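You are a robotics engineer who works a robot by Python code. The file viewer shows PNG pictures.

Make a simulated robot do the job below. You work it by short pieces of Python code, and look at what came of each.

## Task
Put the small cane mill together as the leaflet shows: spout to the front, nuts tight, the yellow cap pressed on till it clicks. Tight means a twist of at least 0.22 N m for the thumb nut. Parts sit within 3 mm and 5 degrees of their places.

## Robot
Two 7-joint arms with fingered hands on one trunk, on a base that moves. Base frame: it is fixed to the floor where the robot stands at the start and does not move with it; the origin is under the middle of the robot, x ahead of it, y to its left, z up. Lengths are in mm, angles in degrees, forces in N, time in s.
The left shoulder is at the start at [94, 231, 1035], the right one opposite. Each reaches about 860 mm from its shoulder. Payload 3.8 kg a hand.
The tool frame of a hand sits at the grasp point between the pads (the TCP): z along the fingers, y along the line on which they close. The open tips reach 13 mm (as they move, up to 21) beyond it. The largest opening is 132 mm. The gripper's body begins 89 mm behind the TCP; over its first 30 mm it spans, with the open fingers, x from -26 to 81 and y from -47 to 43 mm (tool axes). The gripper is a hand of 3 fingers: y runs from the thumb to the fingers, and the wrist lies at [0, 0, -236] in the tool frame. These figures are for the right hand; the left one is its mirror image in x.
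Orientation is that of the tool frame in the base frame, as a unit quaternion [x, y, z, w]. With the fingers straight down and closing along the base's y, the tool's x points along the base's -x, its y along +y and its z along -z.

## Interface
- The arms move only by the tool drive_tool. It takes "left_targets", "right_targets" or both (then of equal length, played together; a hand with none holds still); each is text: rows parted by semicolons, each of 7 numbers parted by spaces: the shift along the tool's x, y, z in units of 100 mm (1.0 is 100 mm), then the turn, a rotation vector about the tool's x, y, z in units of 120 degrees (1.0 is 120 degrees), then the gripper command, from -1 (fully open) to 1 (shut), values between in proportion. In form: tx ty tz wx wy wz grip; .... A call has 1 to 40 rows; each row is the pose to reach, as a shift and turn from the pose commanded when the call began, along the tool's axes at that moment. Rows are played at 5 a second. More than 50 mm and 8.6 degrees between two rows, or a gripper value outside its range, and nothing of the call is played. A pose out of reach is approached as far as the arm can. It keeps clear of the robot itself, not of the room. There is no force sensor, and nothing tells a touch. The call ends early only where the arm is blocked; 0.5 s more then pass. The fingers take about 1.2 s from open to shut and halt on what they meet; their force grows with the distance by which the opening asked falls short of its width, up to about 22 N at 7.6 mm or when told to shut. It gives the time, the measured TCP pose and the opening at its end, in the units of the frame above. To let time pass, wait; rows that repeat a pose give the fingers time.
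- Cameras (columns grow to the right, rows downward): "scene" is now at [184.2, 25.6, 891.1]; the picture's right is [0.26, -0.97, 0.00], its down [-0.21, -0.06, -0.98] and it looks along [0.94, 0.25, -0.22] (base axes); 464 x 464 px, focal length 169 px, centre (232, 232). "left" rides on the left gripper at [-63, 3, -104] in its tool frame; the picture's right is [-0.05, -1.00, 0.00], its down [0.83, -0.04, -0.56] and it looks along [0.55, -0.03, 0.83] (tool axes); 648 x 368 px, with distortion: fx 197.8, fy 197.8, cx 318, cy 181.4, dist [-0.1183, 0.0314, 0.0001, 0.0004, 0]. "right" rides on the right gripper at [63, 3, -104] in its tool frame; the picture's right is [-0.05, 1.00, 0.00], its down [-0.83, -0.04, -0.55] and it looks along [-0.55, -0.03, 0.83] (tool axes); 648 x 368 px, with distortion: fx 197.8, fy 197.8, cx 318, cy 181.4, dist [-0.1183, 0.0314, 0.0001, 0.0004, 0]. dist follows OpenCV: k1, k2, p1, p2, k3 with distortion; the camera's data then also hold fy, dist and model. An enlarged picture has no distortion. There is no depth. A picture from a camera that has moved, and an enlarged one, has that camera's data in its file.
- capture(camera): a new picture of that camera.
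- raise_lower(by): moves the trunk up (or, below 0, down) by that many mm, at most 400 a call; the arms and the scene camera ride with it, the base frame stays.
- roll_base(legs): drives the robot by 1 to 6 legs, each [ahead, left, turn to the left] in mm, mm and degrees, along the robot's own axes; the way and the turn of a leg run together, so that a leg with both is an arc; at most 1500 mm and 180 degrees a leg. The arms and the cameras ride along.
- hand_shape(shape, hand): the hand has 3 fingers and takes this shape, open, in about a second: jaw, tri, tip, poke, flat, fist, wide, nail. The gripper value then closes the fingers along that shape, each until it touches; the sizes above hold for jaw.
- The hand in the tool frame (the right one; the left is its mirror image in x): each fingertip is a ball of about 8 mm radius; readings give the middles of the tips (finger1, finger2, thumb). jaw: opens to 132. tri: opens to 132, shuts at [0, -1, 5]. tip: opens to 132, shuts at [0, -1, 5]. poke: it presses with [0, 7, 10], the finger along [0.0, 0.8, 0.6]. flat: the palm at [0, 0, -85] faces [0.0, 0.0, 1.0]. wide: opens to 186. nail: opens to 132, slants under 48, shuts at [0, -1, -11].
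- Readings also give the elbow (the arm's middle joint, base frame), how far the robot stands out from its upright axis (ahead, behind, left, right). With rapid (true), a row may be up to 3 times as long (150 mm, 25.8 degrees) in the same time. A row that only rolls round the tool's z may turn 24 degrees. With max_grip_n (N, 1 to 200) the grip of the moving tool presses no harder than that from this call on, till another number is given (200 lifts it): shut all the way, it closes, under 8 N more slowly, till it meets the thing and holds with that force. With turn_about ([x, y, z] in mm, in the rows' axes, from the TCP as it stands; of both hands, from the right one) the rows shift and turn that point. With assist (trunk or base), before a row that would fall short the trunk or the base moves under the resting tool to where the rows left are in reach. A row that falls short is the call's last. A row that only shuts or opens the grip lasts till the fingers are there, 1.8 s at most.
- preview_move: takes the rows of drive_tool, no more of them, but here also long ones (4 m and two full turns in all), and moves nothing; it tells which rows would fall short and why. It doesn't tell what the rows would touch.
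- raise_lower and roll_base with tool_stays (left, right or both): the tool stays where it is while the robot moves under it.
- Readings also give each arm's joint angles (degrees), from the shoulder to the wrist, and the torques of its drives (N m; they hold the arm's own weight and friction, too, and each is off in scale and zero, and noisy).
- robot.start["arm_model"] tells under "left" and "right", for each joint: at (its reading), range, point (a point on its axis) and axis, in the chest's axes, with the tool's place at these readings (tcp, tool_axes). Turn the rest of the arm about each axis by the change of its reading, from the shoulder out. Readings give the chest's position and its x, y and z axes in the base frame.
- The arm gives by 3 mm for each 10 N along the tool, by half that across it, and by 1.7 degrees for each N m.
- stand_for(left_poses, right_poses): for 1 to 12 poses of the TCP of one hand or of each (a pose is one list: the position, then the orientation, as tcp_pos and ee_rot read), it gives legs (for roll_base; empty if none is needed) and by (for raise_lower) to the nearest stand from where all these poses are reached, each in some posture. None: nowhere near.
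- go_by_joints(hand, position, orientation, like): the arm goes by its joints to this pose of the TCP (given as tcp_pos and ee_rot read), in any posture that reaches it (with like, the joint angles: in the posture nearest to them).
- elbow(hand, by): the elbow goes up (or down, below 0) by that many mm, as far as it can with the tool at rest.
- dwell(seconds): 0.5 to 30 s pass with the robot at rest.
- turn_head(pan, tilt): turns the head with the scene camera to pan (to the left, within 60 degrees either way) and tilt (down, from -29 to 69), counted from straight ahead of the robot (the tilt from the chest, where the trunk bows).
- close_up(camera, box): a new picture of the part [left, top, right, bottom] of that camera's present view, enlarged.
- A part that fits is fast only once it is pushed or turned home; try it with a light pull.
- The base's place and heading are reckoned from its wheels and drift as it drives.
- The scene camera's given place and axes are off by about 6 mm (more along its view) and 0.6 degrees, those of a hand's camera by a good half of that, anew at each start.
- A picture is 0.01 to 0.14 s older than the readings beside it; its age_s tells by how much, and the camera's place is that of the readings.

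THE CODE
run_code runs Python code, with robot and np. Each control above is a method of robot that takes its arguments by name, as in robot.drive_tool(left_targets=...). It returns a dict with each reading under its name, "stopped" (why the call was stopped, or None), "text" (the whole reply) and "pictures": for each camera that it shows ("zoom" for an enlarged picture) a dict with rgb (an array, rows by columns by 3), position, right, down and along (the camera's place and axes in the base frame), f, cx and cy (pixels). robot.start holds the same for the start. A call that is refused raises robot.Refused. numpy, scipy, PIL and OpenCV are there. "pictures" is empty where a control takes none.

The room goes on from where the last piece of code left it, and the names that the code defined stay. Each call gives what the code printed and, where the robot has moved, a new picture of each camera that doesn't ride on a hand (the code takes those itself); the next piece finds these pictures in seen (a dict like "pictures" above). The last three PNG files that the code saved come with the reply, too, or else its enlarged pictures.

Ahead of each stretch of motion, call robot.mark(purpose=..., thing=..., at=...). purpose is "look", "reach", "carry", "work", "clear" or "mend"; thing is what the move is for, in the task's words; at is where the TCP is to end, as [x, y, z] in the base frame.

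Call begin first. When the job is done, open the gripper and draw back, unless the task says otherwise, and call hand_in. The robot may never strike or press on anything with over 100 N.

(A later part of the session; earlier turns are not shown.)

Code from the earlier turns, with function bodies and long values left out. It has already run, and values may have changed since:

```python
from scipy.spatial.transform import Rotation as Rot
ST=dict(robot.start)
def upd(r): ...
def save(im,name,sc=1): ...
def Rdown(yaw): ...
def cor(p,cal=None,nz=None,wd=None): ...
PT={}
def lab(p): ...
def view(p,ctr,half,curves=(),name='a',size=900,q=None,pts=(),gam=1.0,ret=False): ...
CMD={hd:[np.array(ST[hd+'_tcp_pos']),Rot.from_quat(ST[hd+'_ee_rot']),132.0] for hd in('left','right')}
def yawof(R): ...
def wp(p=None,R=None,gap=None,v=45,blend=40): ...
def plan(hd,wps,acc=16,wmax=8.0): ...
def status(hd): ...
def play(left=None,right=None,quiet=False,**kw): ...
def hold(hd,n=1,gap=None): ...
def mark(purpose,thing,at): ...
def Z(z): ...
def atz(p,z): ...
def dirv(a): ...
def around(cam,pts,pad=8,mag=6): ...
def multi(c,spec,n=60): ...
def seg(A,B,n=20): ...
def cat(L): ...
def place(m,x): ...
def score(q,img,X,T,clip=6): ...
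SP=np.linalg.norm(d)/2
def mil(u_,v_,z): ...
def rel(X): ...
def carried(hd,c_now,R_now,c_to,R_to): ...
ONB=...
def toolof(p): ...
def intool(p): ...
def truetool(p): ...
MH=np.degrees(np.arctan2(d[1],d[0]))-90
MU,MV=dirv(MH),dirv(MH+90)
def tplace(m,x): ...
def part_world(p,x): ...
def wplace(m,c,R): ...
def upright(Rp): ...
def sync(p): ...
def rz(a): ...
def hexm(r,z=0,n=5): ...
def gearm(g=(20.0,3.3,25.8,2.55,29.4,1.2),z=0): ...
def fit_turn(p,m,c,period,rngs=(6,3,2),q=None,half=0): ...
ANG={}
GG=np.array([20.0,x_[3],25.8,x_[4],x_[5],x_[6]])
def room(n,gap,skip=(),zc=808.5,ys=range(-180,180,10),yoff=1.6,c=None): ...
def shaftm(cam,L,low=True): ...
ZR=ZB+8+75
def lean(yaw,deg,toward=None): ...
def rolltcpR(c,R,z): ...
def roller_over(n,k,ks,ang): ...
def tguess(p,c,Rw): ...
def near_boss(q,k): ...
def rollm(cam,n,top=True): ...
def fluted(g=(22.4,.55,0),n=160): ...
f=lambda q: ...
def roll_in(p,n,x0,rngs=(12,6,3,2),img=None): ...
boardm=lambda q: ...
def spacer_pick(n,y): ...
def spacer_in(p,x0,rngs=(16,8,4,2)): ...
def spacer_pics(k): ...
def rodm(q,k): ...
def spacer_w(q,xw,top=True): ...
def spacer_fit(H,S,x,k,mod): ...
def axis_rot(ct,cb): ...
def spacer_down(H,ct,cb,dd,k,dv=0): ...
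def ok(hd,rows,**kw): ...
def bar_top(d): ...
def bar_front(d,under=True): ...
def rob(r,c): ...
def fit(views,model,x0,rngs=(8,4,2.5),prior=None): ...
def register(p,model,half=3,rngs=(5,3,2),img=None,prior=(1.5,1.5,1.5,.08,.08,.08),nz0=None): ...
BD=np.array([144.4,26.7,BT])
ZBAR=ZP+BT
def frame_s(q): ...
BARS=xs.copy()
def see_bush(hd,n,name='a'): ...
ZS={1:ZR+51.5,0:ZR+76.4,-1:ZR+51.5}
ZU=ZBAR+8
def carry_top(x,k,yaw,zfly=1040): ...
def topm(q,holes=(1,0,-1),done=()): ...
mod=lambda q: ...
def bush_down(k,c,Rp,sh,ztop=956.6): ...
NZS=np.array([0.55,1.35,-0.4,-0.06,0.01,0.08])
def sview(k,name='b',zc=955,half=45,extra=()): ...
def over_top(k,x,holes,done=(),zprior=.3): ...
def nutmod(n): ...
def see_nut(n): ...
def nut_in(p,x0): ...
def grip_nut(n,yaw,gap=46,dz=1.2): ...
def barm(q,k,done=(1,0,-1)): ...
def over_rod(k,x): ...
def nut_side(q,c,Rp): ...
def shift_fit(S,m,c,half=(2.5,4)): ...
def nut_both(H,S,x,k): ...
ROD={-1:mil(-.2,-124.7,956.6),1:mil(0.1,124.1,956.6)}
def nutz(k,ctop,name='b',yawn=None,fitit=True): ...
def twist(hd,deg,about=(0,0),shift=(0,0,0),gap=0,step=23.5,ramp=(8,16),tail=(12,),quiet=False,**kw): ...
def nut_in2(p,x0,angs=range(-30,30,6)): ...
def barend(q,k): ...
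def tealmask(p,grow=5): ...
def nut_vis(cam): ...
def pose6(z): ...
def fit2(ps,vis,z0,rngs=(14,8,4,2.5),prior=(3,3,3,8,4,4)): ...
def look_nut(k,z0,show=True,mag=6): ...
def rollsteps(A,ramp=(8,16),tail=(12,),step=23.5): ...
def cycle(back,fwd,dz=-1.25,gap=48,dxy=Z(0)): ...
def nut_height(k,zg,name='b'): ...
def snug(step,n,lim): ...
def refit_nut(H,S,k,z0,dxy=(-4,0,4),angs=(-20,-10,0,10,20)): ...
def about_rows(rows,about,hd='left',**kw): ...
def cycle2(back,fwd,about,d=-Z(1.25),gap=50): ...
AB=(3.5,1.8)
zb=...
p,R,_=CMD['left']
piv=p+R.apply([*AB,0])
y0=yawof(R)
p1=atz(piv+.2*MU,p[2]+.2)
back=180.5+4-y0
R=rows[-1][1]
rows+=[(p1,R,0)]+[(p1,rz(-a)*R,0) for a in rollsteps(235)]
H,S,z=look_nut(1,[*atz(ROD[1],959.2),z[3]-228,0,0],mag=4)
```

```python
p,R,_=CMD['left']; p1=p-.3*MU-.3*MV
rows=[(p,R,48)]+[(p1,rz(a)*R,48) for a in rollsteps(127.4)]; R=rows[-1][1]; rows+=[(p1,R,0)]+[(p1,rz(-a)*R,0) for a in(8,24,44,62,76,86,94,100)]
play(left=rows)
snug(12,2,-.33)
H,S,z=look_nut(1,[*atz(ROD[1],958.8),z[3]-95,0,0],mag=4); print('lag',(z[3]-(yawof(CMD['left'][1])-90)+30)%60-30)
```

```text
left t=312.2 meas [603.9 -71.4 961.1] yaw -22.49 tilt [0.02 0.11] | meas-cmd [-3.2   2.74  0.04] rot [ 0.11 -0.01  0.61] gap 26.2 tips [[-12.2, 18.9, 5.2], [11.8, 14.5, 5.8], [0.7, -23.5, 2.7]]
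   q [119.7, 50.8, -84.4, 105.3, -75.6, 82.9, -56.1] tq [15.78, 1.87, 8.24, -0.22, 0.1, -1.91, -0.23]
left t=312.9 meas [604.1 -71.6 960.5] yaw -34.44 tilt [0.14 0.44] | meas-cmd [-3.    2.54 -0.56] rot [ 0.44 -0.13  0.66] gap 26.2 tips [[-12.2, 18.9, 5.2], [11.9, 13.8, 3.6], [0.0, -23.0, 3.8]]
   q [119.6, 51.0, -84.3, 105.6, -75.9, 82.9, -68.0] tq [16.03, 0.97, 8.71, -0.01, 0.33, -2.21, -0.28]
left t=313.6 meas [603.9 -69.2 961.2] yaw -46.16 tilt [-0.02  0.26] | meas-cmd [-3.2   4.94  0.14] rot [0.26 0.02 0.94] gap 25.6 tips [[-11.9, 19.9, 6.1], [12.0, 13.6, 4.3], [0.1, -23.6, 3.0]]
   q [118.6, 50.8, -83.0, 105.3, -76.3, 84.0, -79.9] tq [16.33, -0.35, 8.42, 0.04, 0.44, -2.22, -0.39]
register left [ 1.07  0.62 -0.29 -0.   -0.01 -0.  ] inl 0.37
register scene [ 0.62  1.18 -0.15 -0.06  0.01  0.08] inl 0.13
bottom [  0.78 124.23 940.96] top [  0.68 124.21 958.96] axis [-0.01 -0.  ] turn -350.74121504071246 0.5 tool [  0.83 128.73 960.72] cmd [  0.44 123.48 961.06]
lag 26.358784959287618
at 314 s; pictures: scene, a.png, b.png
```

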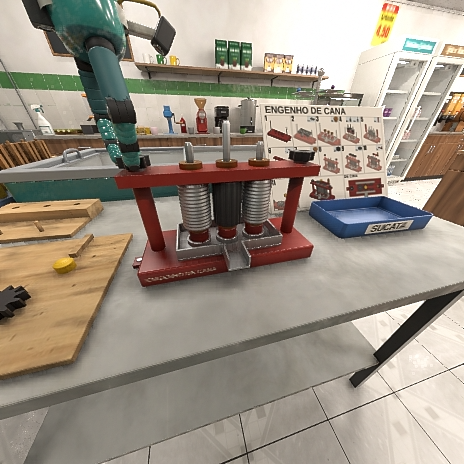

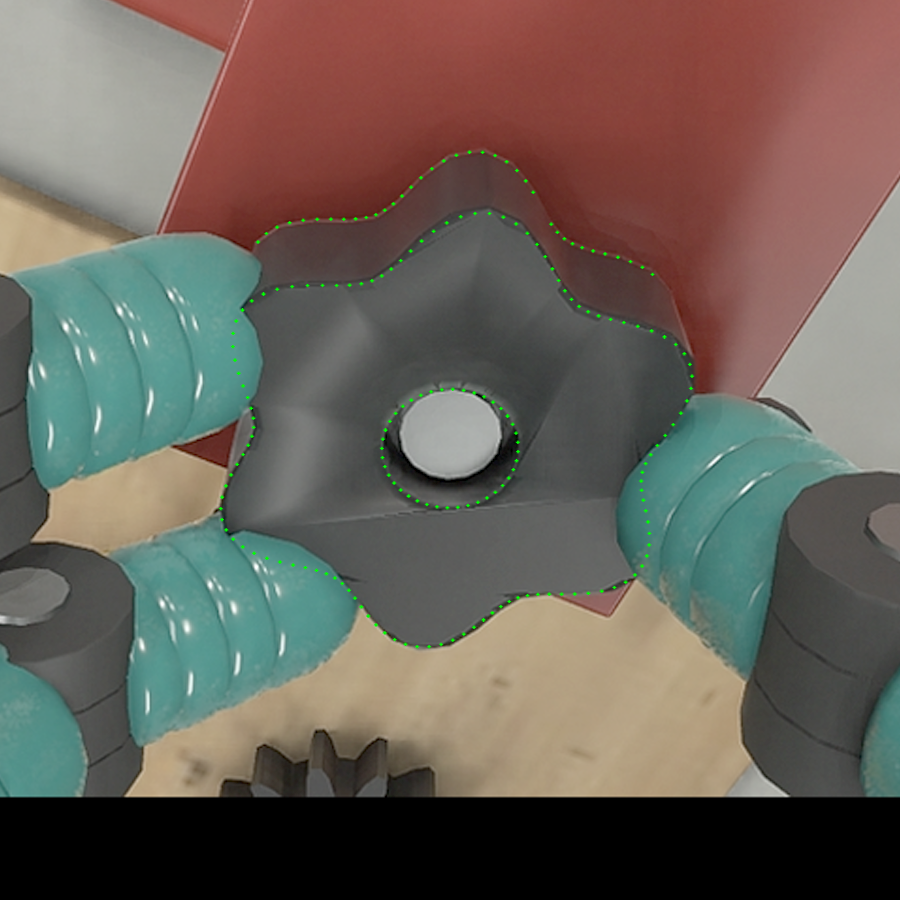

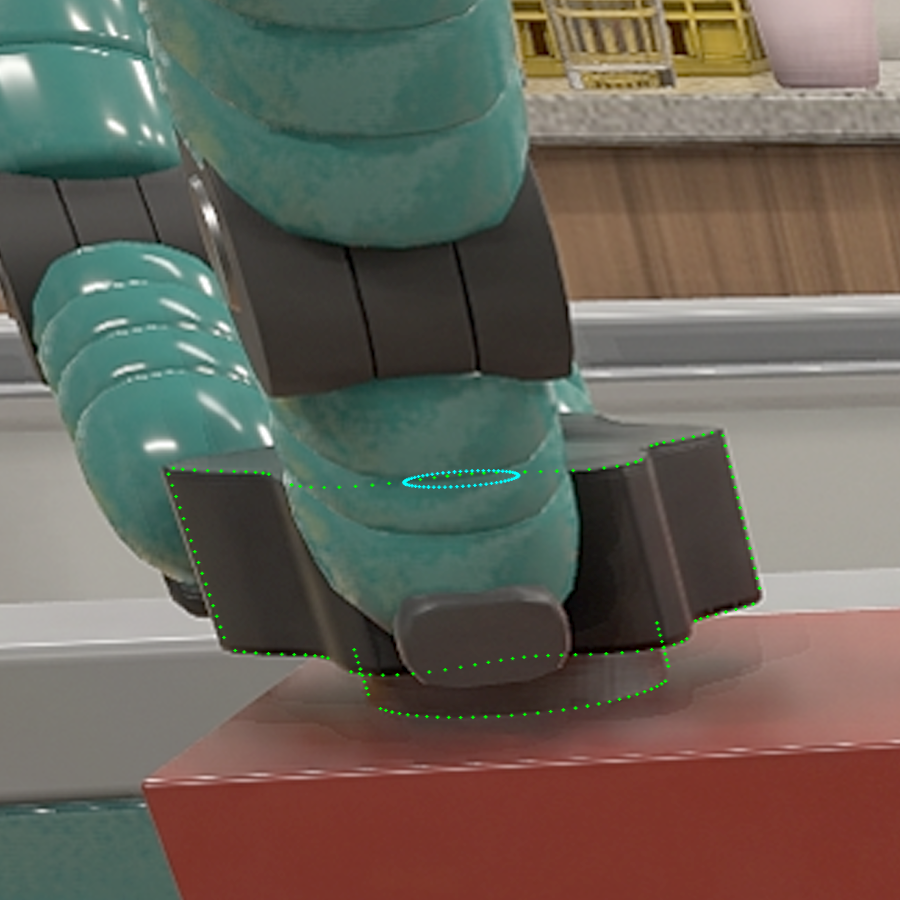

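```python
print({k:round(v-MH,1) for k,v in ANG.items()})
for n,sk in(('g3',()),('g2',()),('g2',('g3',)),('g1',()),('g1',('g2','g3'))):
    a=ANG[n]-MH; room(n,66,skip=sk,zc=PT[n][2]+1.5-4.7,ys=[round(((a+15+30*j)+180)%360-180) for j in range(12)],yoff=0)
S=around('scene',[mil(0,j,zz) for j in(-75,75) for zz in(935,1005)],4)
register(S,lambda q:place(bar_front(BD,False),BARS),half=0,rngs=(6,3,2),prior=(.5,.5,1,.03,.03,.03),nz0=NZS)
def hex_scene(S,k,a0=None):
    q=cor(S); L=ZS[k]-ZR; res=[]
    def mod(x_,y_,a):
        c=mil(x_,k*SP+y_,ZR); cam=rz(-(MH+a)).apply(q['position']-c); m=shaftm(cam,L); keep=m[0][:,2]>29; return place((m[0][keep],m[1][keep]),[*c,MH+a])
    for a in np.arange(-30,30,1.):
        res.append(max((score(q,lab(S),*mod(0,y_,a),clip=14),a,y_) for y_ in np.arange(-1.2,.8,.1)))
    res.sort(reverse=True); print(k,[(round(r[0],1),r[1],round(r[2],1)) for r in res[:5]]); return mod(0,res[0][2],res[0][1])
ims=[view(S,mil(0,k*SP,ZS[k]-12),16,[hex_scene(S,k)],size=500,ret=True) for k in(1,0,-1)]
save(np.hstack(ims),'a')
```

```text
{'g1': np.float64(-6.0), 'g2': np.float64(-0.5), 'g3': np.float64(-0.5), 'n1': np.float64(32.0), 'n2': np.float64(13.7)}
g3 without () 14:-2 44:9 74:20 104:22 134:8 164:6 -166:5 -136:15 -106:15 -76:12 -46:9 -16:-2
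g2 without () 15:5 45:4 75:-9 105:0 135:9 165:-2 -165:-2 -135:-8 -105:-10 -75:-3 -45:3 -15:5
g2 without ('g3',) 15:9 45:4 75:-9 105:0 135:12 165:20 -165:8 -135:-8 -105:-10 -75:-3 -45:3 -15:10
g1 without () 9:9 39:13 69:26 99:19 129:33 159:13 -171:8 -141:8 -111:19 -81:18 -51:23 -21:24
g1 without ('g2', 'g3') 9:62 39:41 69:26 99:19 129:33 159:56 -171:50 -141:31 -111:19 -81:18 -51:23 -21:44
register scene [ 0.51  1.58  0.02 -0.06  0.01  0.08] inl 0.18
1 [(np.float32(13.5), np.float64(-22.0), np.float64(0.2)), (np.float32(13.5), np.float64(-20.0), np.float64(0.4)), (np.float32(13.5), np.float64(-19.0), np.float64(0.4)), (np.float32(13.4), np.float64(-21.0), np.float64(0.2)), (np.float32(13.4), np.float64(-23.0), np.float64(0.1))]
0 [(np.float32(12.5), np.float64(5.0), np.float64(-0.3)), (np.float32(12.5), np.float64(6.0), np.float64(-0.3)), (np.float32(12.4), np.float64(4.0), np.float64(-0.3)), (np.float32(12.3), np.float64(3.0), np.float64(-0.3)), (np.float32(12.3), np.float64(7.0), np.float64(-0.2))]
-1 [(np.float32(12.6), np.float64(-17.0), np.float64(0.3)), (np.float32(12.6), np.float64(-16.0), np.float64(0.4)), (np.float32(12.4), np.float64(-18.0), np.float64(0.3)), (np.float32(12.3), np.float64(-15.0), np.float64(0.4)), (np.float32(12.2), np.float64(-14.0), np.float64(0.6))]
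at 314 s; pictures: a.png
```

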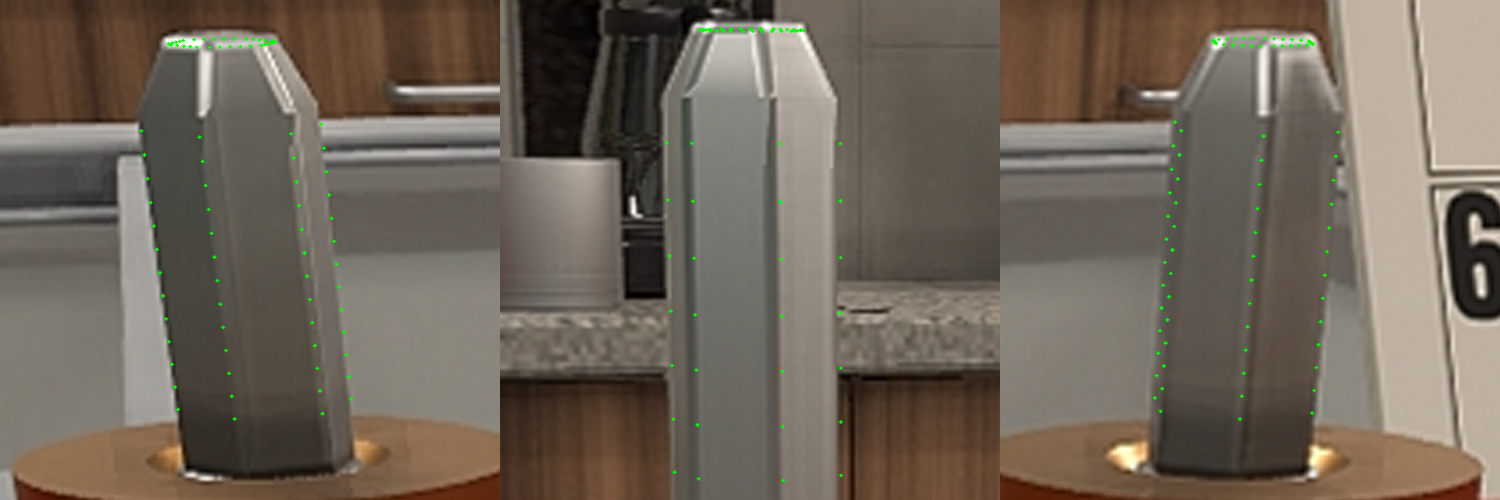

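```python
HEX={1:-16.3,0:1.4,-1:-19.}
p0,R0,_=CMD['left']; mark('clear','thumb nut',p0+Z(30))
play(left=hold('left',1,48),quiet=True)
yG=ANG['g3']-75; g=PT['g3']+Z(1.5)
mark('reach','gear',g)
rows=plan('left',[wp(p0+Z(18),R0,48,v=25,blend=6),wp(atz(p0,995),None,None,blend=15),wp(mil(-35,235,985),None,None,blend=60),wp(atz(g,905),yG,66,blend=40),wp(atz(g,848),yG,66,v=35)],wmax=8.4)
rows+=rows[-1:]
print(len(rows),[(np.round(rel(r[0])),round(yawof(r[1])-MH)) for r in rows]); ok('left',rows); play(left=rows)
GEARM=cat([gearm(GG),hexm(6.15)])
def see_gear(n):
    H=around('left',[PT[n]+[a,b,0] for a in(-34,34) for b in(-34,34)],3,4); mod=place(GEARM,[*PT[n],ANG[n]])
    register(H,lambda q:mod,half=6,prior=(2.5,2.5,1.0,.03,.03,.03))
    xx,i=fit_turn(H,GEARM,PT[n],60); print(xx-[*PT[n],ANG[n]%60],i['inl']); sync(H)
    view(H,PT[n],50,[mod],'a',gam=.6); return H
H=see_gear('g3')
```

```text
11 [(array([  0., 123., 973.]), -69), (array([ -2., 130., 994.]), -70), (array([-13., 167., 991.]), -71), (array([-26., 207., 985.]), -72), (array([-38., 244., 970.]), -73), (array([-49., 276., 945.]), -74), (array([-59., 305., 916.]), -75), (array([-63., 318., 885.]), -76), (array([-63., 318., 860.]), -76), (array([-63., 318., 848.]), -76), (array([-63., 318., 848.]), -76)]
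left t=317.4 meas [475.9  82.  846.5] yaw -53.39 tilt [0.21 0.15] | meas-cmd [ 0.87 -0.16 -1.5 ] rot [ 0.15 -0.21 -0.06] gap 65.0 tips [[-11.3, 40.6, 5.4], [12.1, 39.3, 5.5], [-0.8, -42.8, 4.3]]
   q [99.4, 82.9, -88.6, 129.0, -92.6, 71.4, -97.7] tq [10.31, 3.64, 5.12, 1.43, 0.04, -0.2, 0.13]
register left [ 0.24  0.57 -0.42 -0.    0.   -0.  ] inl 0.71
[-0.   -0.01  0.    0.03] 0.74
sync left [ 0.29  0.72 -1.39] [ 0.23 -0.24 -0.09] -> [ 0.01 -0.04 -0.01]
at 317 s; pictures: scene, a.png
```

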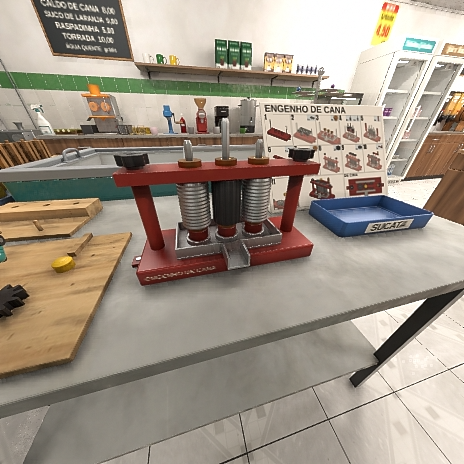

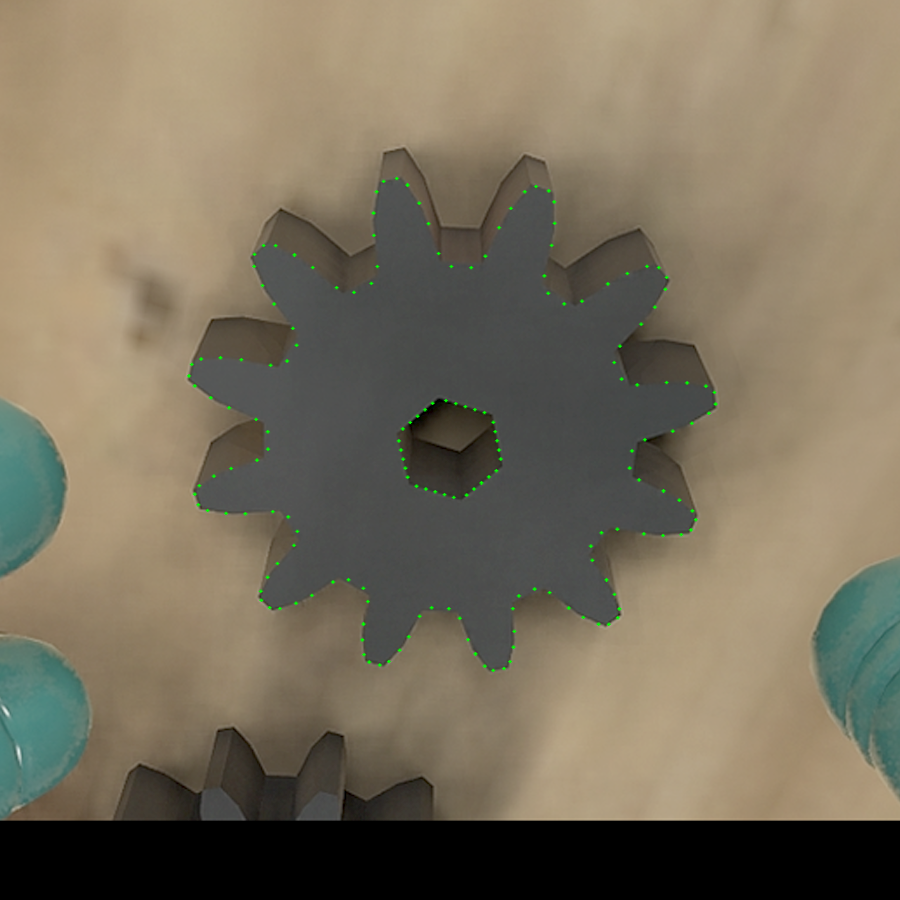

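```python
def gear_in(p,x0):
    q=intool(p); m=cat([gearm(GG),hexm(6.15,0,8)]); x,i=fit([(q,lab(p),tealmask(p))],lambda x,i:tplace(m,x),x0,(12,8,4,2.5),prior=[3,3,3,4,4,6])
    print('gear in tool',x,i['inl'],i['med']); return x,tplace(m,x),q
def grip_gear(n,yaw,gap=66,dz=1.3):
    g=PT[n]+Z(dz)
    play(left=plan('left',[wp(g+Z(18),yaw,gap,v=20,blend=6),wp(g,yaw,gap,v=14)]),quiet=True)
    play(left=hold('left',1,0))
    G=around('left',[PT[n]+[a,b,0] for a in(-32,32) for b in(-32,32)],3,4)
    x,m,q=gear_in(G,[0,0,dz,0,0,yaw-ANG[n]]); view(G,x[:3],48,[m],'a',q=q,gam=.6); return x
x=grip_gear('g3',yG); print(yG-ANG['g3'])
```

```text
left t=320.1 meas [474.   81.5 805.8] yaw -53.39 tilt [0.36 0.2 ] | meas-cmd [-1.03 -0.66  1.09] rot [ 0.2  -0.36 -0.06] gap 45.2 tips [[-12.6, 33.6, 5.7], [11.8, 27.2, 3.9], [0.9, -30.1, 3.0]]
   q [94.6, 79.6, -91.8, 126.9, -98.9, 67.1, -96.1] tq [10.79, 4.29, 5.16, 1.33, 0.11, -0.15, 0.03]
gear in tool [ -1.32  -0.11   2.48   0.28  -0.01 -71.83] 0.6 0.3
-75.0
at 320 s; pictures: scene, a.png
```

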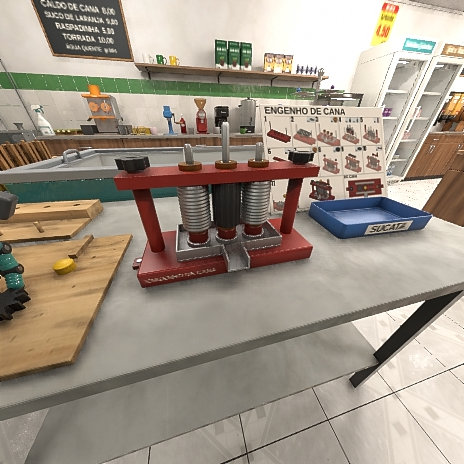

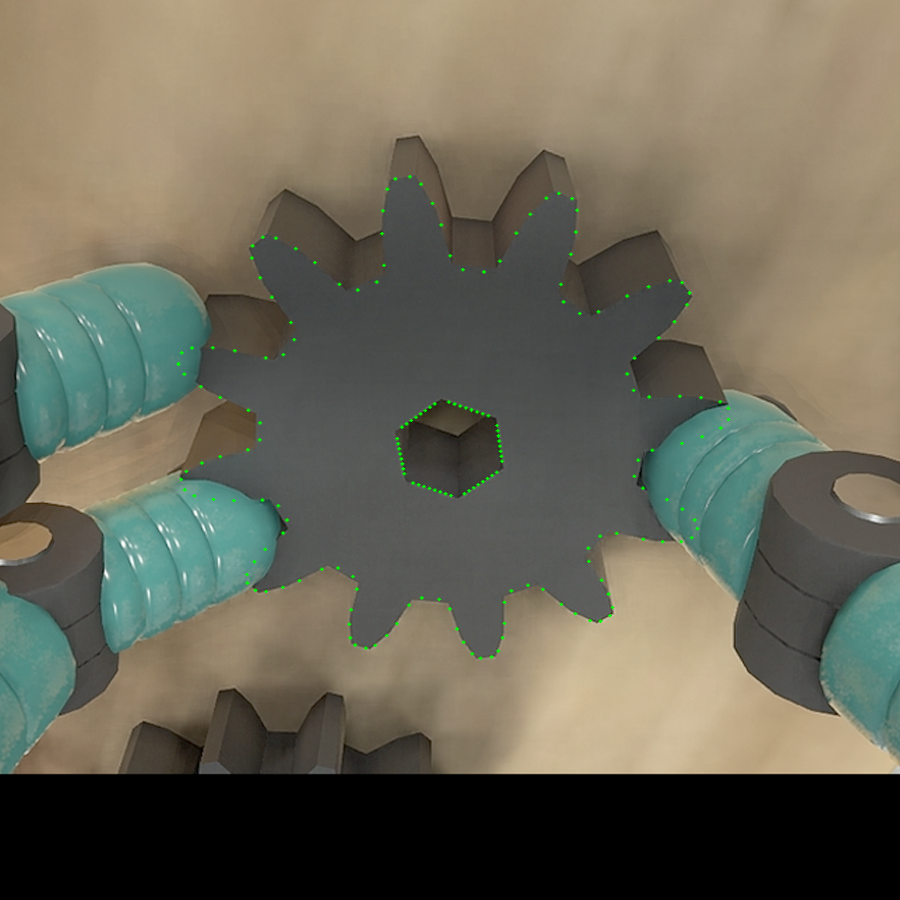

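```python
ONB.pop('g3',None)
def gear_vis(cam):
    X,T=gearm(GG); a=np.degrees(np.arctan2(cam[1],cam[0])); el=np.degrees(np.arctan2(cam[2],np.hypot(*cam[:2]))); d=dirv(a)
    if el>25:
        N=np.stack([T[:,1],-T[:,0],0*T[:,0]],1); near=(N@d>.5)&(X@d>20)
        return cat([(X,T),(X[near]+Z(-14),T[near]),hexm(6.15,0,8)])
    e=dirv(a+90); tips=np.vstack([rz(30*k).apply([[GG[4],GG[5],0],[GG[4],-GG[5],0]]) for k in range(12)]); s=((tips-cam)@e)/((cam-tips)@d)
    out=[seg(tips[j],tips[j]+Z(-14),20) for j in(s.argmax(),s.argmin())]
    near=(X@d>8)&(np.abs(T@e)>.35); out+=[(X[near],T[near]),(X[near]+Z(-14),T[near])]
    return cat(out)
def carry_gear(x,k,phase,zfly=1031,via=None):
    yaw=MH+phase+x[5]; yaw=(yaw-(MH-85)+30)%60-30+MH-85
    p0=CMD['left'][0]; t=mil(0,k*SP-.4,ZS[k]+5+14)-Rdown(yaw).apply(x[:3]); zf=max(zfly,t[2]+8)
    rows=plan('left',[wp(p0+Z(20),CMD['left'][1],0,v=20,blend=8),wp(atz(p0,zf),None,0,blend=80),wp(atz(t,zf),yaw,0,blend=20),wp(t,yaw,0,v=30)],acc=13); rows+=rows[-1:]
    mark('carry','gear',mil(0,k*SP,965.5)); print(round(yaw-MH,1),len(rows),[np.round(rel(r[0])) for r in rows]); ok('left',rows); play(left=rows); return yaw
GEARS={}
def gearscene(q,k):
    L_,W_,T_=BD; out=[place(cat([seg([s_*W_,-L_,0],[s_*W_,L_,0],140) for s_ in(1,-1)]),BARS)]
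    for j in(1,0,-1):
        if j in GEARS: out.append(place(gearm(GG),GEARS[j]))
        elif j!=k: out.append(multi(mil(0,j*SP-.4,ZU),[(16.47,0)]))
    return cat(out)
def look_gear(k,x,zp=.5):
    P=CMD['left'][0]
    H=around('left',[mil(a,k*SP+b,ZBAR) for a in(-32,32) for b in(-75,40)]+[P+[a,b,0] for a in(-32,32) for b in(-32,32)],4,4)
    x,m,q=gear_in(H,x); register(H,lambda q:gearscene(q,k),half=3,prior=(2,2,zp,.06,.06,.1))
    S=around('scene',[mil(0,k*SP+j,zz) for j in(-75,75) for zz in(925,P[2]+10)],4)
    register(S,lambda q:place(bar_front(BD,False),BARS),half=0,rngs=(6,3,2),prior=(.3,.3,1,.03,.03,.03),nz0=NZS)
    c,Rp=part_world(H,x); print('hand only',rel(c))
    z0=[*c,yawof(truetool(H)[1])-x[5],0,0]; zs,e=shift_fit(S,wplace(gear_vis(rz(-z0[3]).apply(cor(S)['position']-c)),c,rz(z0[3])),c)
    register(H,lambda q:gearscene(q,k),half=2,prior=(2,2,.05,.06,.06,.1),nz0=[*H['nz'][:2],H['nz'][2]+zs[1],0,0,0]); c,Rp=part_world(H,x); z0[:3]=c
    z,i,ms=fit2([H,S],gear_vis,z0,rngs=(6,4,2.5)); c,Rp=pose6(z)
    print('bottom',rel(c+Rp.apply([0,0,-14])),'top',rel(c),'axis',Rp.apply([0,0,1])@np.array([MU,MV]).T,'phase',(z[3]-MH+30)%60-30,i['inl'],'tool',rel(truetool(H)[0]),'cmd',rel(P))
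    view(H,mil(0,k*SP-15,P[2]-25),65,[ms[0],gearscene(cor(H),k),place(hexm(3.5),[*mil(0,k*SP-.4,ZS[k]),MH+HEX[k]])],'a',gam=.6)
    view(S,mil(0,k*SP,c[2]-15),42,[ms[1],multi(mil(0,k*SP-.4,ZS[k]),[(3.5,0)],20),place(bar_front(BD,False),BARS)],'b',gam=.7); return H,S,x,z
yaw=carry_gear(x,0,2.5)
H,S,x,z=look_gear(0,x)
```

```text
-69.3 16 [array([-63., 318., 815.]), array([-63., 318., 836.]), array([-63., 318., 868.]), array([-63., 318., 911.]), array([-63., 318., 955.]), array([-61., 308., 998.]), array([ -54.,  276., 1025.]), array([ -46.,  233., 1031.]), array([ -37.,  189., 1031.]), array([ -29.,  146., 1031.]), array([ -20.,  102., 1031.]), array([ -12.,   59., 1031.]), array([  -5.,   24., 1031.]), array([  -1.,    2., 1030.]), array([  -0.,    1., 1020.]), array([  -0.,    1., 1020.])]
left t=323.7 meas [ 651.3 -188.3 1021.7] yaw -47.44 tilt [ 0.1  -0.05] | meas-cmd [-1.34 -0.33  1.69] rot [-0.05 -0.11 -0.29] gap 44.6 tips [[-12.6, 33.6, 5.7], [11.8, 27.2, 3.9], [0.9, -30.1, 3.0]]
   q [128.3, 31.1, -80.4, 84.9, -69.9, 89.1, -78.9] tq [15.83, 4.86, 6.39, -1.31, 0.06, -0.18, 0.08]
gear in tool [ -1.38   0.1    2.75   0.23  -0.98 -71.83] 0.57 0.28
register left [-0.65 -1.   -0.84 -0.03 -0.01 -0.15] inl 0.38
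register scene [ 0.52  1.27 -0.01 -0.07  0.01  0.08] inl 0.19
hand only [  -0.48    0.07 1018.13]
scene shift [-0.18  0.49] 0.39
register left [-0.52 -1.05 -0.37 -0.02 -0.02 -0.16] inl 0.3
bottom [  -0.36   -0.36 1004.87] top [  -0.32   -0.1  1018.86] axis [0.   0.02] phase 2.2934661293862746 0.44 tool [  -0.94    1.25 1021.36] cmd [  -0.37    0.87 1020.01]
at 324 s; pictures: scene, a.png, b.png
```

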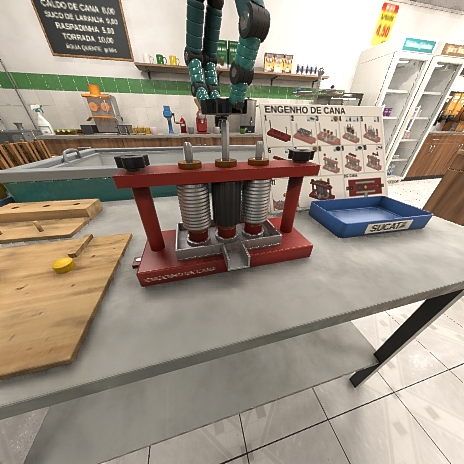

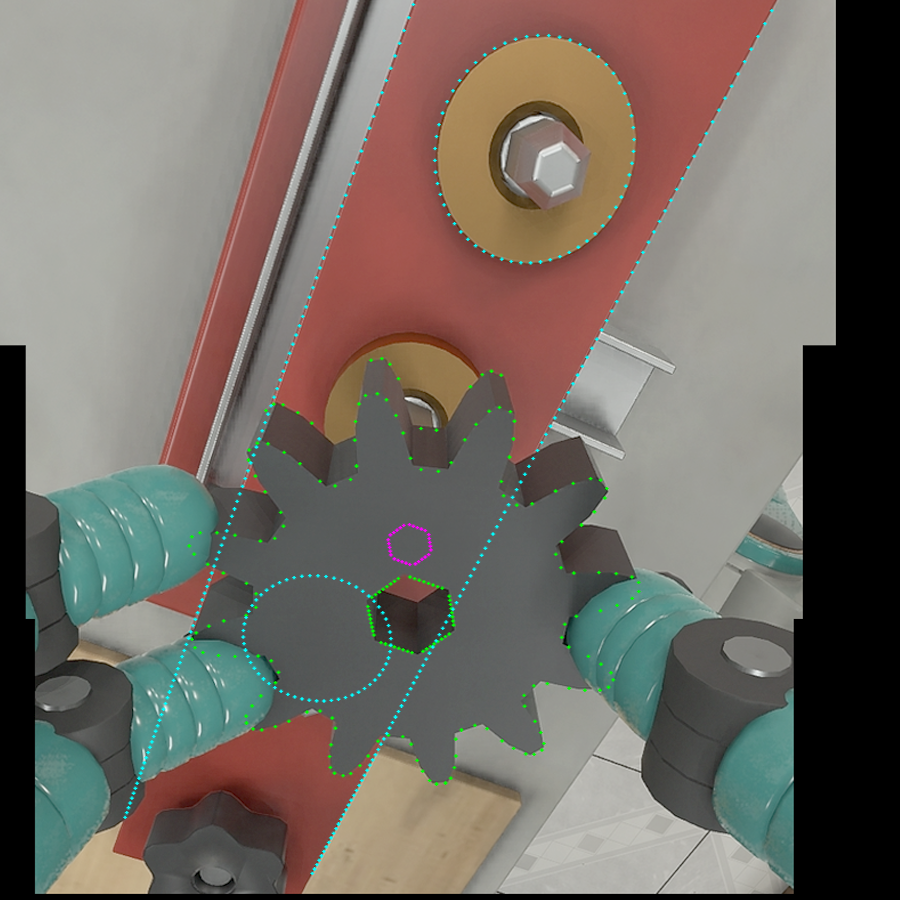

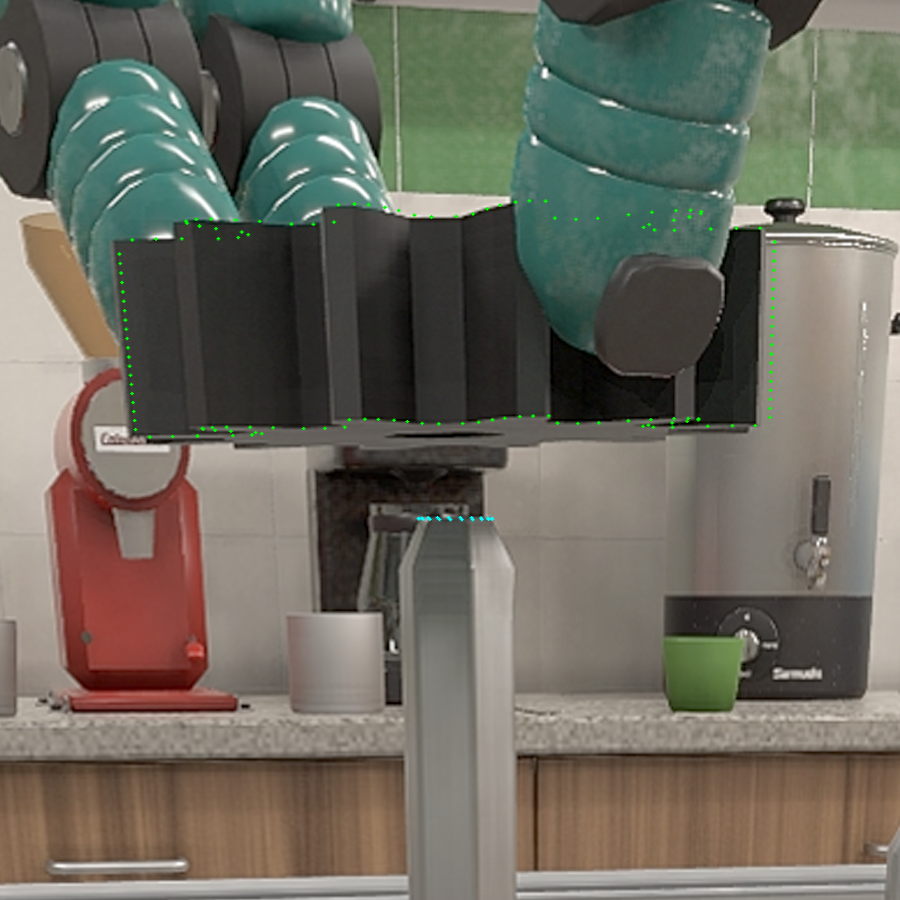

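```python
sync(H); c,Rp=pose6(z); c=c+.15*MU+.7*MV+Z(.5)
b=c+Rp.apply([0,0,-14]); tgt=mil(.15,-.4,0)
p1,R1=carried('left',b,Rp,atz(tgt,b[2]-4),upright(Rp))
mark('carry','gear',mil(0,0,965.5))
dz=b[2]-4-990
play(left=plan('left',[wp(p1,R1,0,v=4,blend=1),wp(p1-Z(dz),R1,0,v=4)]))
def gear_check(k,zb,name='b'):
    S=around('scene',[mil(0,k*SP+j,zz) for j in(-50,50) for zz in(925,zb+30)],4)
    register(S,lambda q:place(bar_front(BD,False),BARS),half=0,rngs=(6,3,2),prior=(.3,.3,1,.03,.03,.03),nz0=NZS)
    c=mil(0,k*SP-.4,zb+14); a=yawof(CMD['left'][1])-x[5]; m=wplace(gear_vis(rz(-a).apply(cor(S)['position']-c)),c,rz(a))
    view(S,c-Z(7),42,[m,place(bar_front(BD,False),BARS)],name,gam=.6)
gear_check(0,990)
```

```text
sync left [-0.67  0.13  1.35] [ 0.01 -0.11 -0.32] -> [-0.03 -0.03 -0.03]
left t=324.8 meas [ 651.7 -189.2 1007.3] yaw -47.43 tilt [-0.1   0.92] | meas-cmd [-0.95 -0.52  1.29] rot [-0.09 -0.15 -0.26] gap 44.6 tips [[-12.6, 33.6, 5.7], [11.8, 27.2, 3.9], [-0.1, -28.6, 3.5]]
   q [128.4, 30.1, -82.5, 85.0, -70.3, 87.6, -78.5] tq [16.29, 4.57, 6.19, -0.75, 0.13, -0.19, 0.16]
register scene [ 0.49  1.4  -0.05 -0.06  0.01  0.08] inl 0.12
at 325 s; pictures: scene, b.png
```

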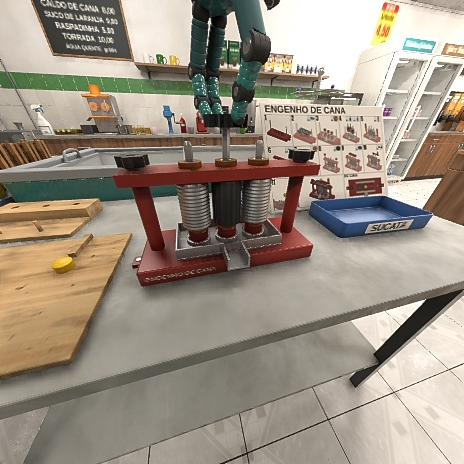

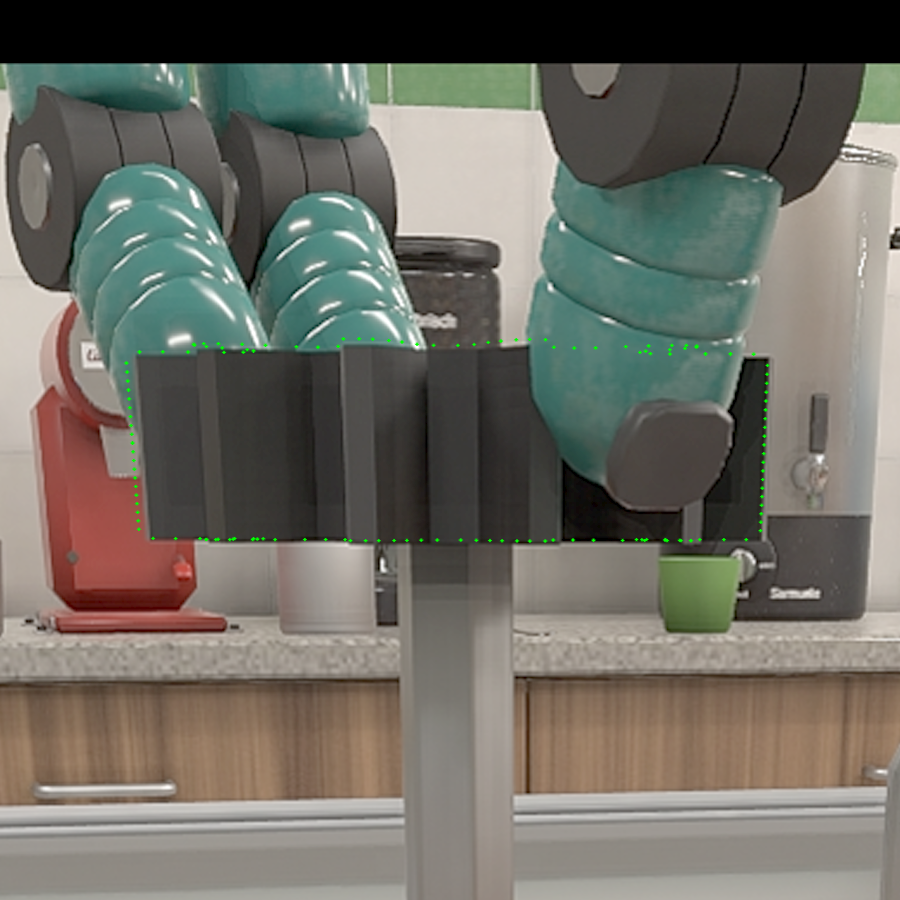

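```python
p0,R0,_=CMD['left']; p1=p0-Z(990-949.4+.6)
play(left=plan('left',[wp(p1+Z(4),R0,0,v=14,blend=1),wp(p1,R0,0,v=4)]))
H,S,x,z=look_gear(0,x)
```

```text
left t=326.1 meas [ 651.7 -189.5  965.9] yaw -47.43 tilt [-0.1   0.92] | meas-cmd [-0.95 -0.82  1.09] rot [-0.09 -0.15 -0.26] gap 44.8 tips [[-11.8, 32.6, 4.6], [12.2, 26.6, 3.8], [-0.1, -28.6, 3.5]]
   q [124.9, 29.4, -84.4, 87.1, -73.7, 84.1, -77.1] tq [15.63, 4.69, 5.72, -0.42, 0.23, -0.05, 0.06]
gear in tool [ -1.32  -0.19   3.04  -0.32  -1.08 -71.83] 0.43 0.26
register left [ 0.63  0.1  -0.35  0.   -0.   -0.07] inl 0.38
register scene [ 0.54  1.24 -0.08 -0.07  0.01  0.08] inl 0.17
hand only [ -0.53  -0.73 963.08]
scene shift [-0.23 -0.03] 0.46
register left [ 0.63  0.09 -0.38  0.   -0.   -0.09] inl 0.39
bottom [ -0.27  -0.78 949.28] top [ -0.48  -0.8  963.28] axis [-0.01 -0.  ] phase 2.1519680711737337 0.45 tool [ -0.82   0.51 966.11] cmd [ -0.62   0.22 964.81]
at 326 s; pictures: scene, a.png, b.png
```

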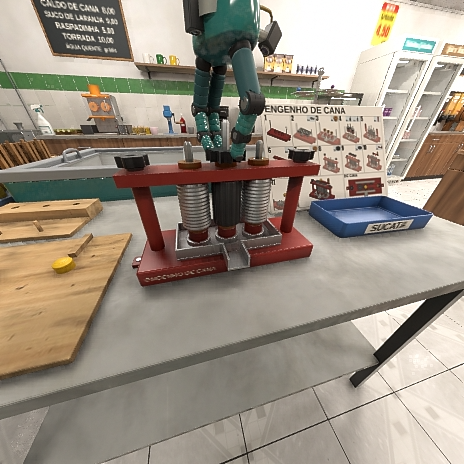

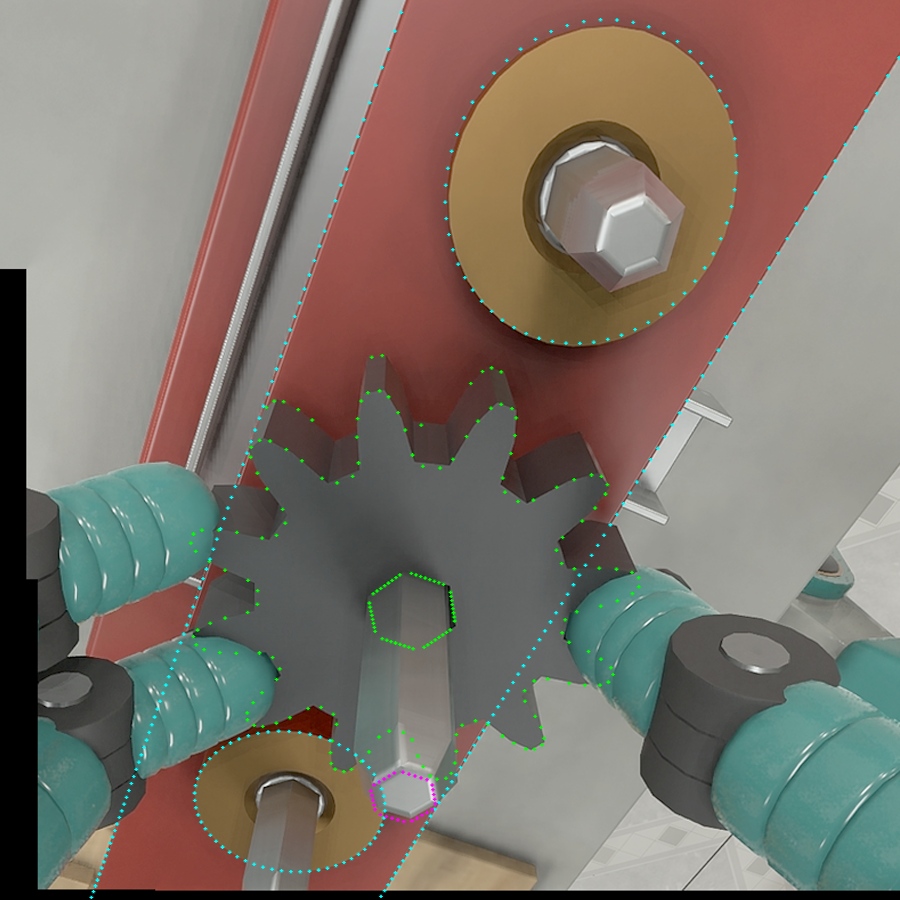

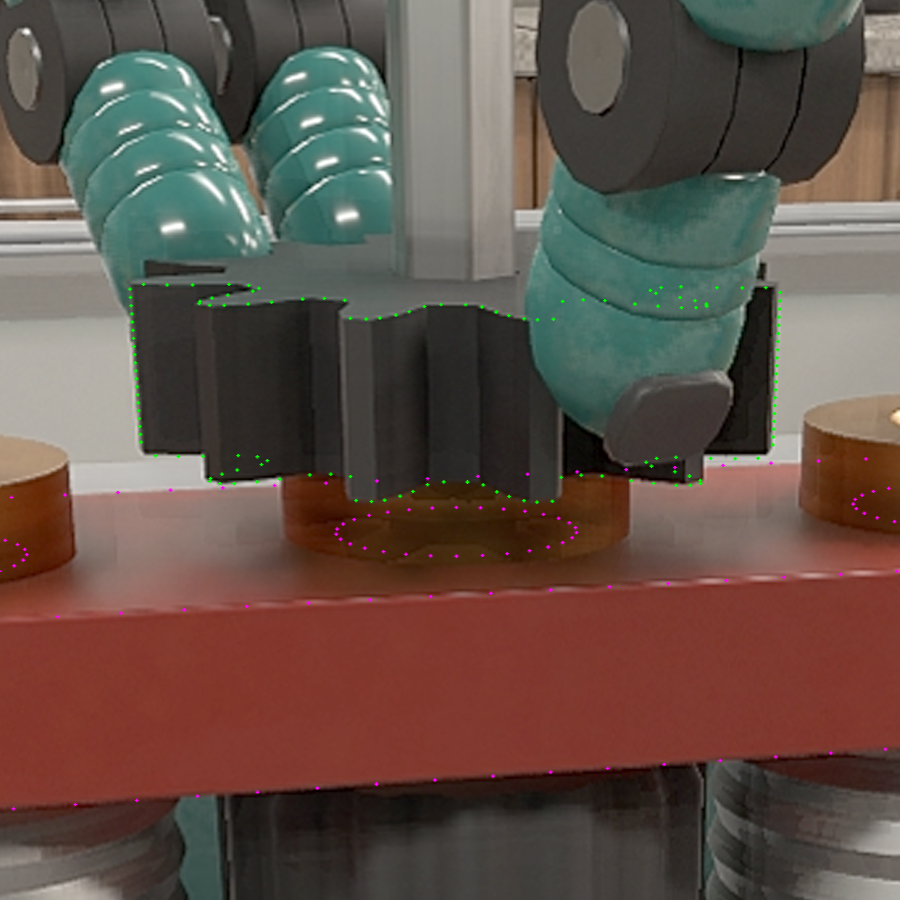

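```python
xx,i=fit_turn(H,hexm(3.45,0,8),mil(0,-SP-.2,ZS[-1]-.2),60,half=1.5); print('right shaft',rel(xx[:3]),(xx[3]-MH+30)%60-30,i['inl'])
view(H,mil(0,-SP,ZS[-1]),10,[place(hexm(3.45,0,8),xx),place(hexm(5.62,-3.8,8),xx)],'c',size=600)
SH={-1:xx[:3].copy()}
sync(H); GEARS[0]=[*mil(-.2,-.6,963.3),z[3]]
p0,R0,_=CMD['left']; mark('clear','gear',p0+Z(60))
play(left=hold('left',1,66),quiet=True)
yG=ANG['g1']-75; g=PT['g1']+Z(1)
mark('reach','gear',g)
rows=plan('left',[wp(atz(p0,1000),R0,66,v=35,blend=6),wp(atz(p0,1024),None,None,blend=20),wp(mil(-50,250,1005),None,None,blend=90),wp(atz(g,915),yG,66,blend=50),wp(atz(g,848),yG,66,v=35)],wmax=8.4)
rows+=rows[-1:]
print(len(rows),[(np.round(rel(r[0])),round(yawof(r[1])-MH)) for r in rows]); ok('left',rows); play(left=rows)
H=see_gear('g1')
```

```text
right shaft [ -0.46 -51.79 973.43] 13.470734314422621 0.27
sync left [-0.29  0.2   1.31] [ 0.   -0.25 -0.31] -> [ 0.   -0.01 -0.01]
18 [(array([ -1.,   1., 978.]), -69), (array([  -1.,    1., 1004.]), -69), (array([  -6.,   25., 1022.]), -70), (array([ -14.,   66., 1019.]), -71), (array([ -22.,  108., 1016.]), -72), (array([ -30.,  150., 1013.]), -73), (array([ -38.,  192., 1009.]), -74), (array([ -46.,  233., 1002.]), -75), (array([-54., 274., 992.]), -76), (array([-60., 314., 980.]), -77), (array([-67., 354., 965.]), -78), (array([-73., 393., 949.]), -79), (array([-80., 432., 934.]), -80), (array([-86., 469., 916.]), -81), (array([-88., 482., 886.]), -81), (array([-88., 482., 860.]), -81), (array([-88., 482., 848.]), -81), (array([-88., 482., 848.]), -81)]
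left t=331.3 meas [388.  222.3 845.2] yaw -58.82 tilt [ 0.24 -0.27] | meas-cmd [-1.95 -1.83 -2.8 ] rot [-0.27 -0.24  0.02] gap 66.2 tips [[-11.0, 42.4, 4.7], [10.8, 40.7, 4.7], [-0.7, -41.2, 3.5]]
   q [90.2, 107.3, -89.8, 123.7, -87.1, 63.9, -135.3] tq [6.51, 5.58, 4.95, 0.49, 0.01, -0.21, 0.14]
register left [-0.79  0.57  0.2   0.    0.   -0.  ] inl 0.75
[-0.   -0.    0.    0.02] 0.67
sync left [-0.18 -0.9  -3.31] [-0.18 -0.23  0.11] -> [-0.11 -0.07  0.03]
at 331 s; pictures: scene, c.png, a.png
```

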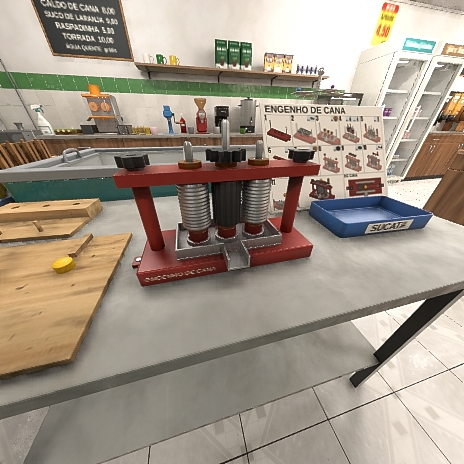

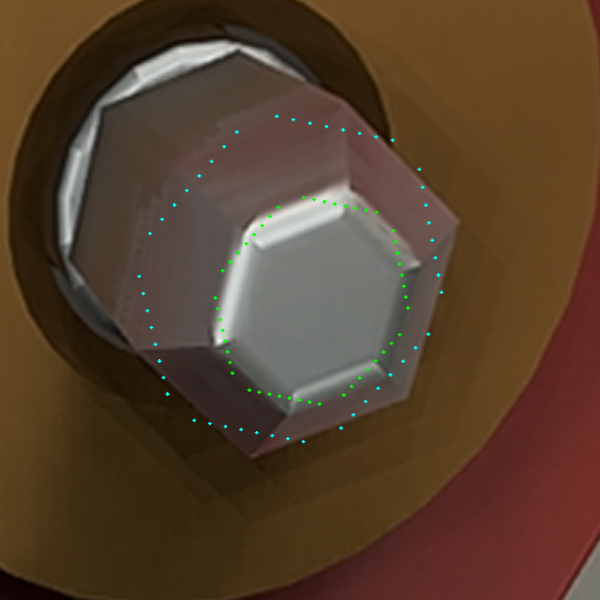

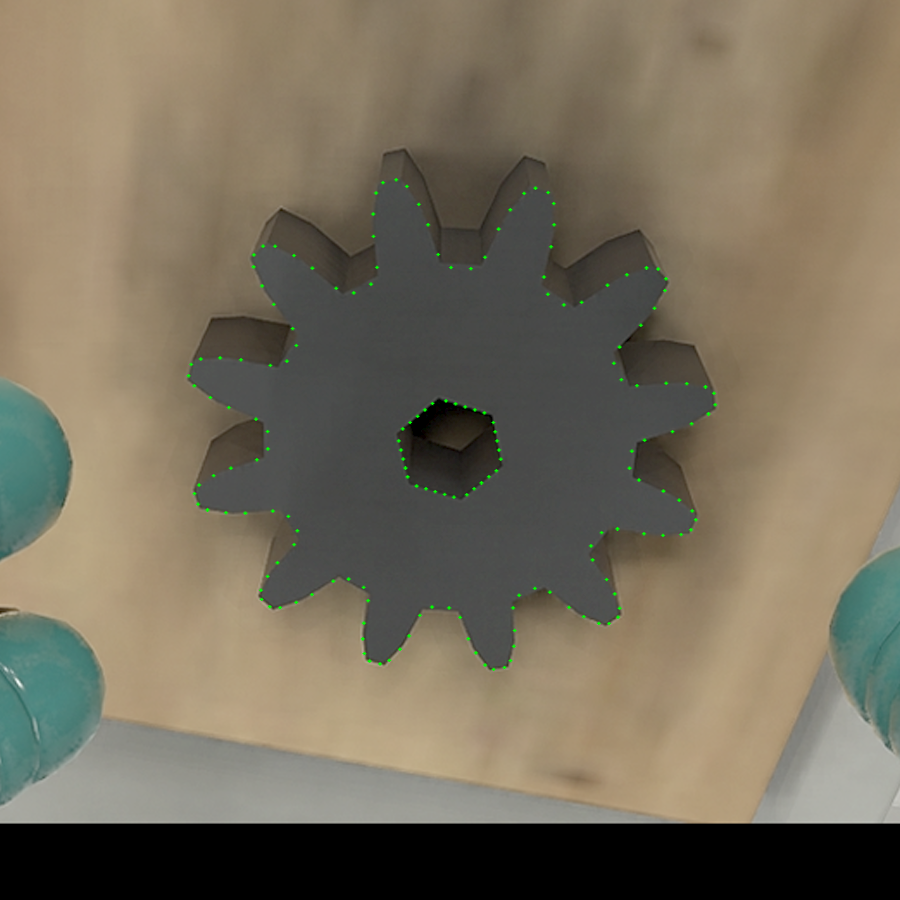

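```python
SH={-1:mil(-.4,-51.85,973.6)}
x=grip_gear('g1',yG,dz=0.2); print(yG-ANG['g1'])
assert 40<ST['left_finger_gap']<56 and abs(x[3])<3 and abs(x[4])<3
ONB.pop('g1',None)
yaw=carry_gear(x,-1,-17.3,zfly=1030)
H,S,x,z=look_gear(-1,x)
```

```text
left t=334.0 meas [388.8 222.5 806. ] yaw -59.08 tilt [-0.04  0.16] | meas-cmd [-1.15 -1.63  2.4 ] rot [ 0.16  0.04 -0.23] gap 47.0 tips [[-12.0, 30.9, 4.7], [12.2, 32.3, 5.1], [0.6, -31.4, 3.1]]
   q [87.3, 102.9, -94.3, 121.5, -92.2, 58.2, -133.0] tq [7.38, 5.34, 4.55, 0.85, 0.26, 0.04, 0.05]
gear in tool [  0.58  -1.52   2.63   0.04  -0.13 -75.48] 0.64 0.25
-75.0
-92.8 22 [array([-88., 482., 813.]), array([-88., 482., 833.]), array([-88., 482., 863.]), array([-88., 482., 904.]), array([-88., 482., 947.]), array([-87., 475., 989.]), array([ -82.,  448., 1021.]), array([ -75.,  407., 1030.]), array([ -68.,  364., 1030.]), array([ -61.,  322., 1030.]), array([ -54.,  279., 1030.]), array([ -47.,  237., 1030.]), array([ -40.,  195., 1030.]), array([ -33.,  152., 1030.]), array([ -26.,  110., 1030.]), array([ -19.,   67., 1030.]), array([ -12.,   25., 1030.]), array([  -5.,  -17., 1030.]), array([   1.,  -49., 1025.]), array([   1.,  -53., 1005.]), array([  1., -53., 995.]), array([  1., -53., 995.])]
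left t=338.7 meas [ 674.5 -241.2  996.9] yaw -70.78 tilt [0.16 0.03] | meas-cmd [-0.11 -4.25  1.64] rot [ 0.03 -0.16 -0.19] gap 38.6 tips [[-11.7, 20.7, 2.9], [12.4, 30.0, 4.4], [0.8, -25.9, 2.8]]
   q [127.8, 20.3, -80.7, 74.0, -72.2, 88.5, -102.8] tq [15.8, 5.98, 5.7, -0.83, 0.03, -0.17, 0.16]
gear in tool [ -0.37  -1.92   2.65  -3.23   2.78 -74.75] 0.14 0.26
register left [ 0.6  -0.88 -0.19 -0.01 -0.    0.  ] inl 0.25
register scene [ 0.53  1.22 -0.06 -0.07  0.    0.08] inl 0.18
hand only [ -0.85 -55.71 994.18]
scene shift [-2.59 -3.77] 0.19
register left [-1.26  1.91 -3.96  0.01  0.01 -0.02] inl 0.14
bottom [ -1.01 -52.44 976.88] top [ -1.34 -52.67 990.88] axis [-0.02 -0.02] phase -18.69080254553134 0.18 tool [  0.43 -52.12 993.08] cmd [  1.49 -52.77 995.26]
at 339 s; pictures: scene, a.png, b.png
```

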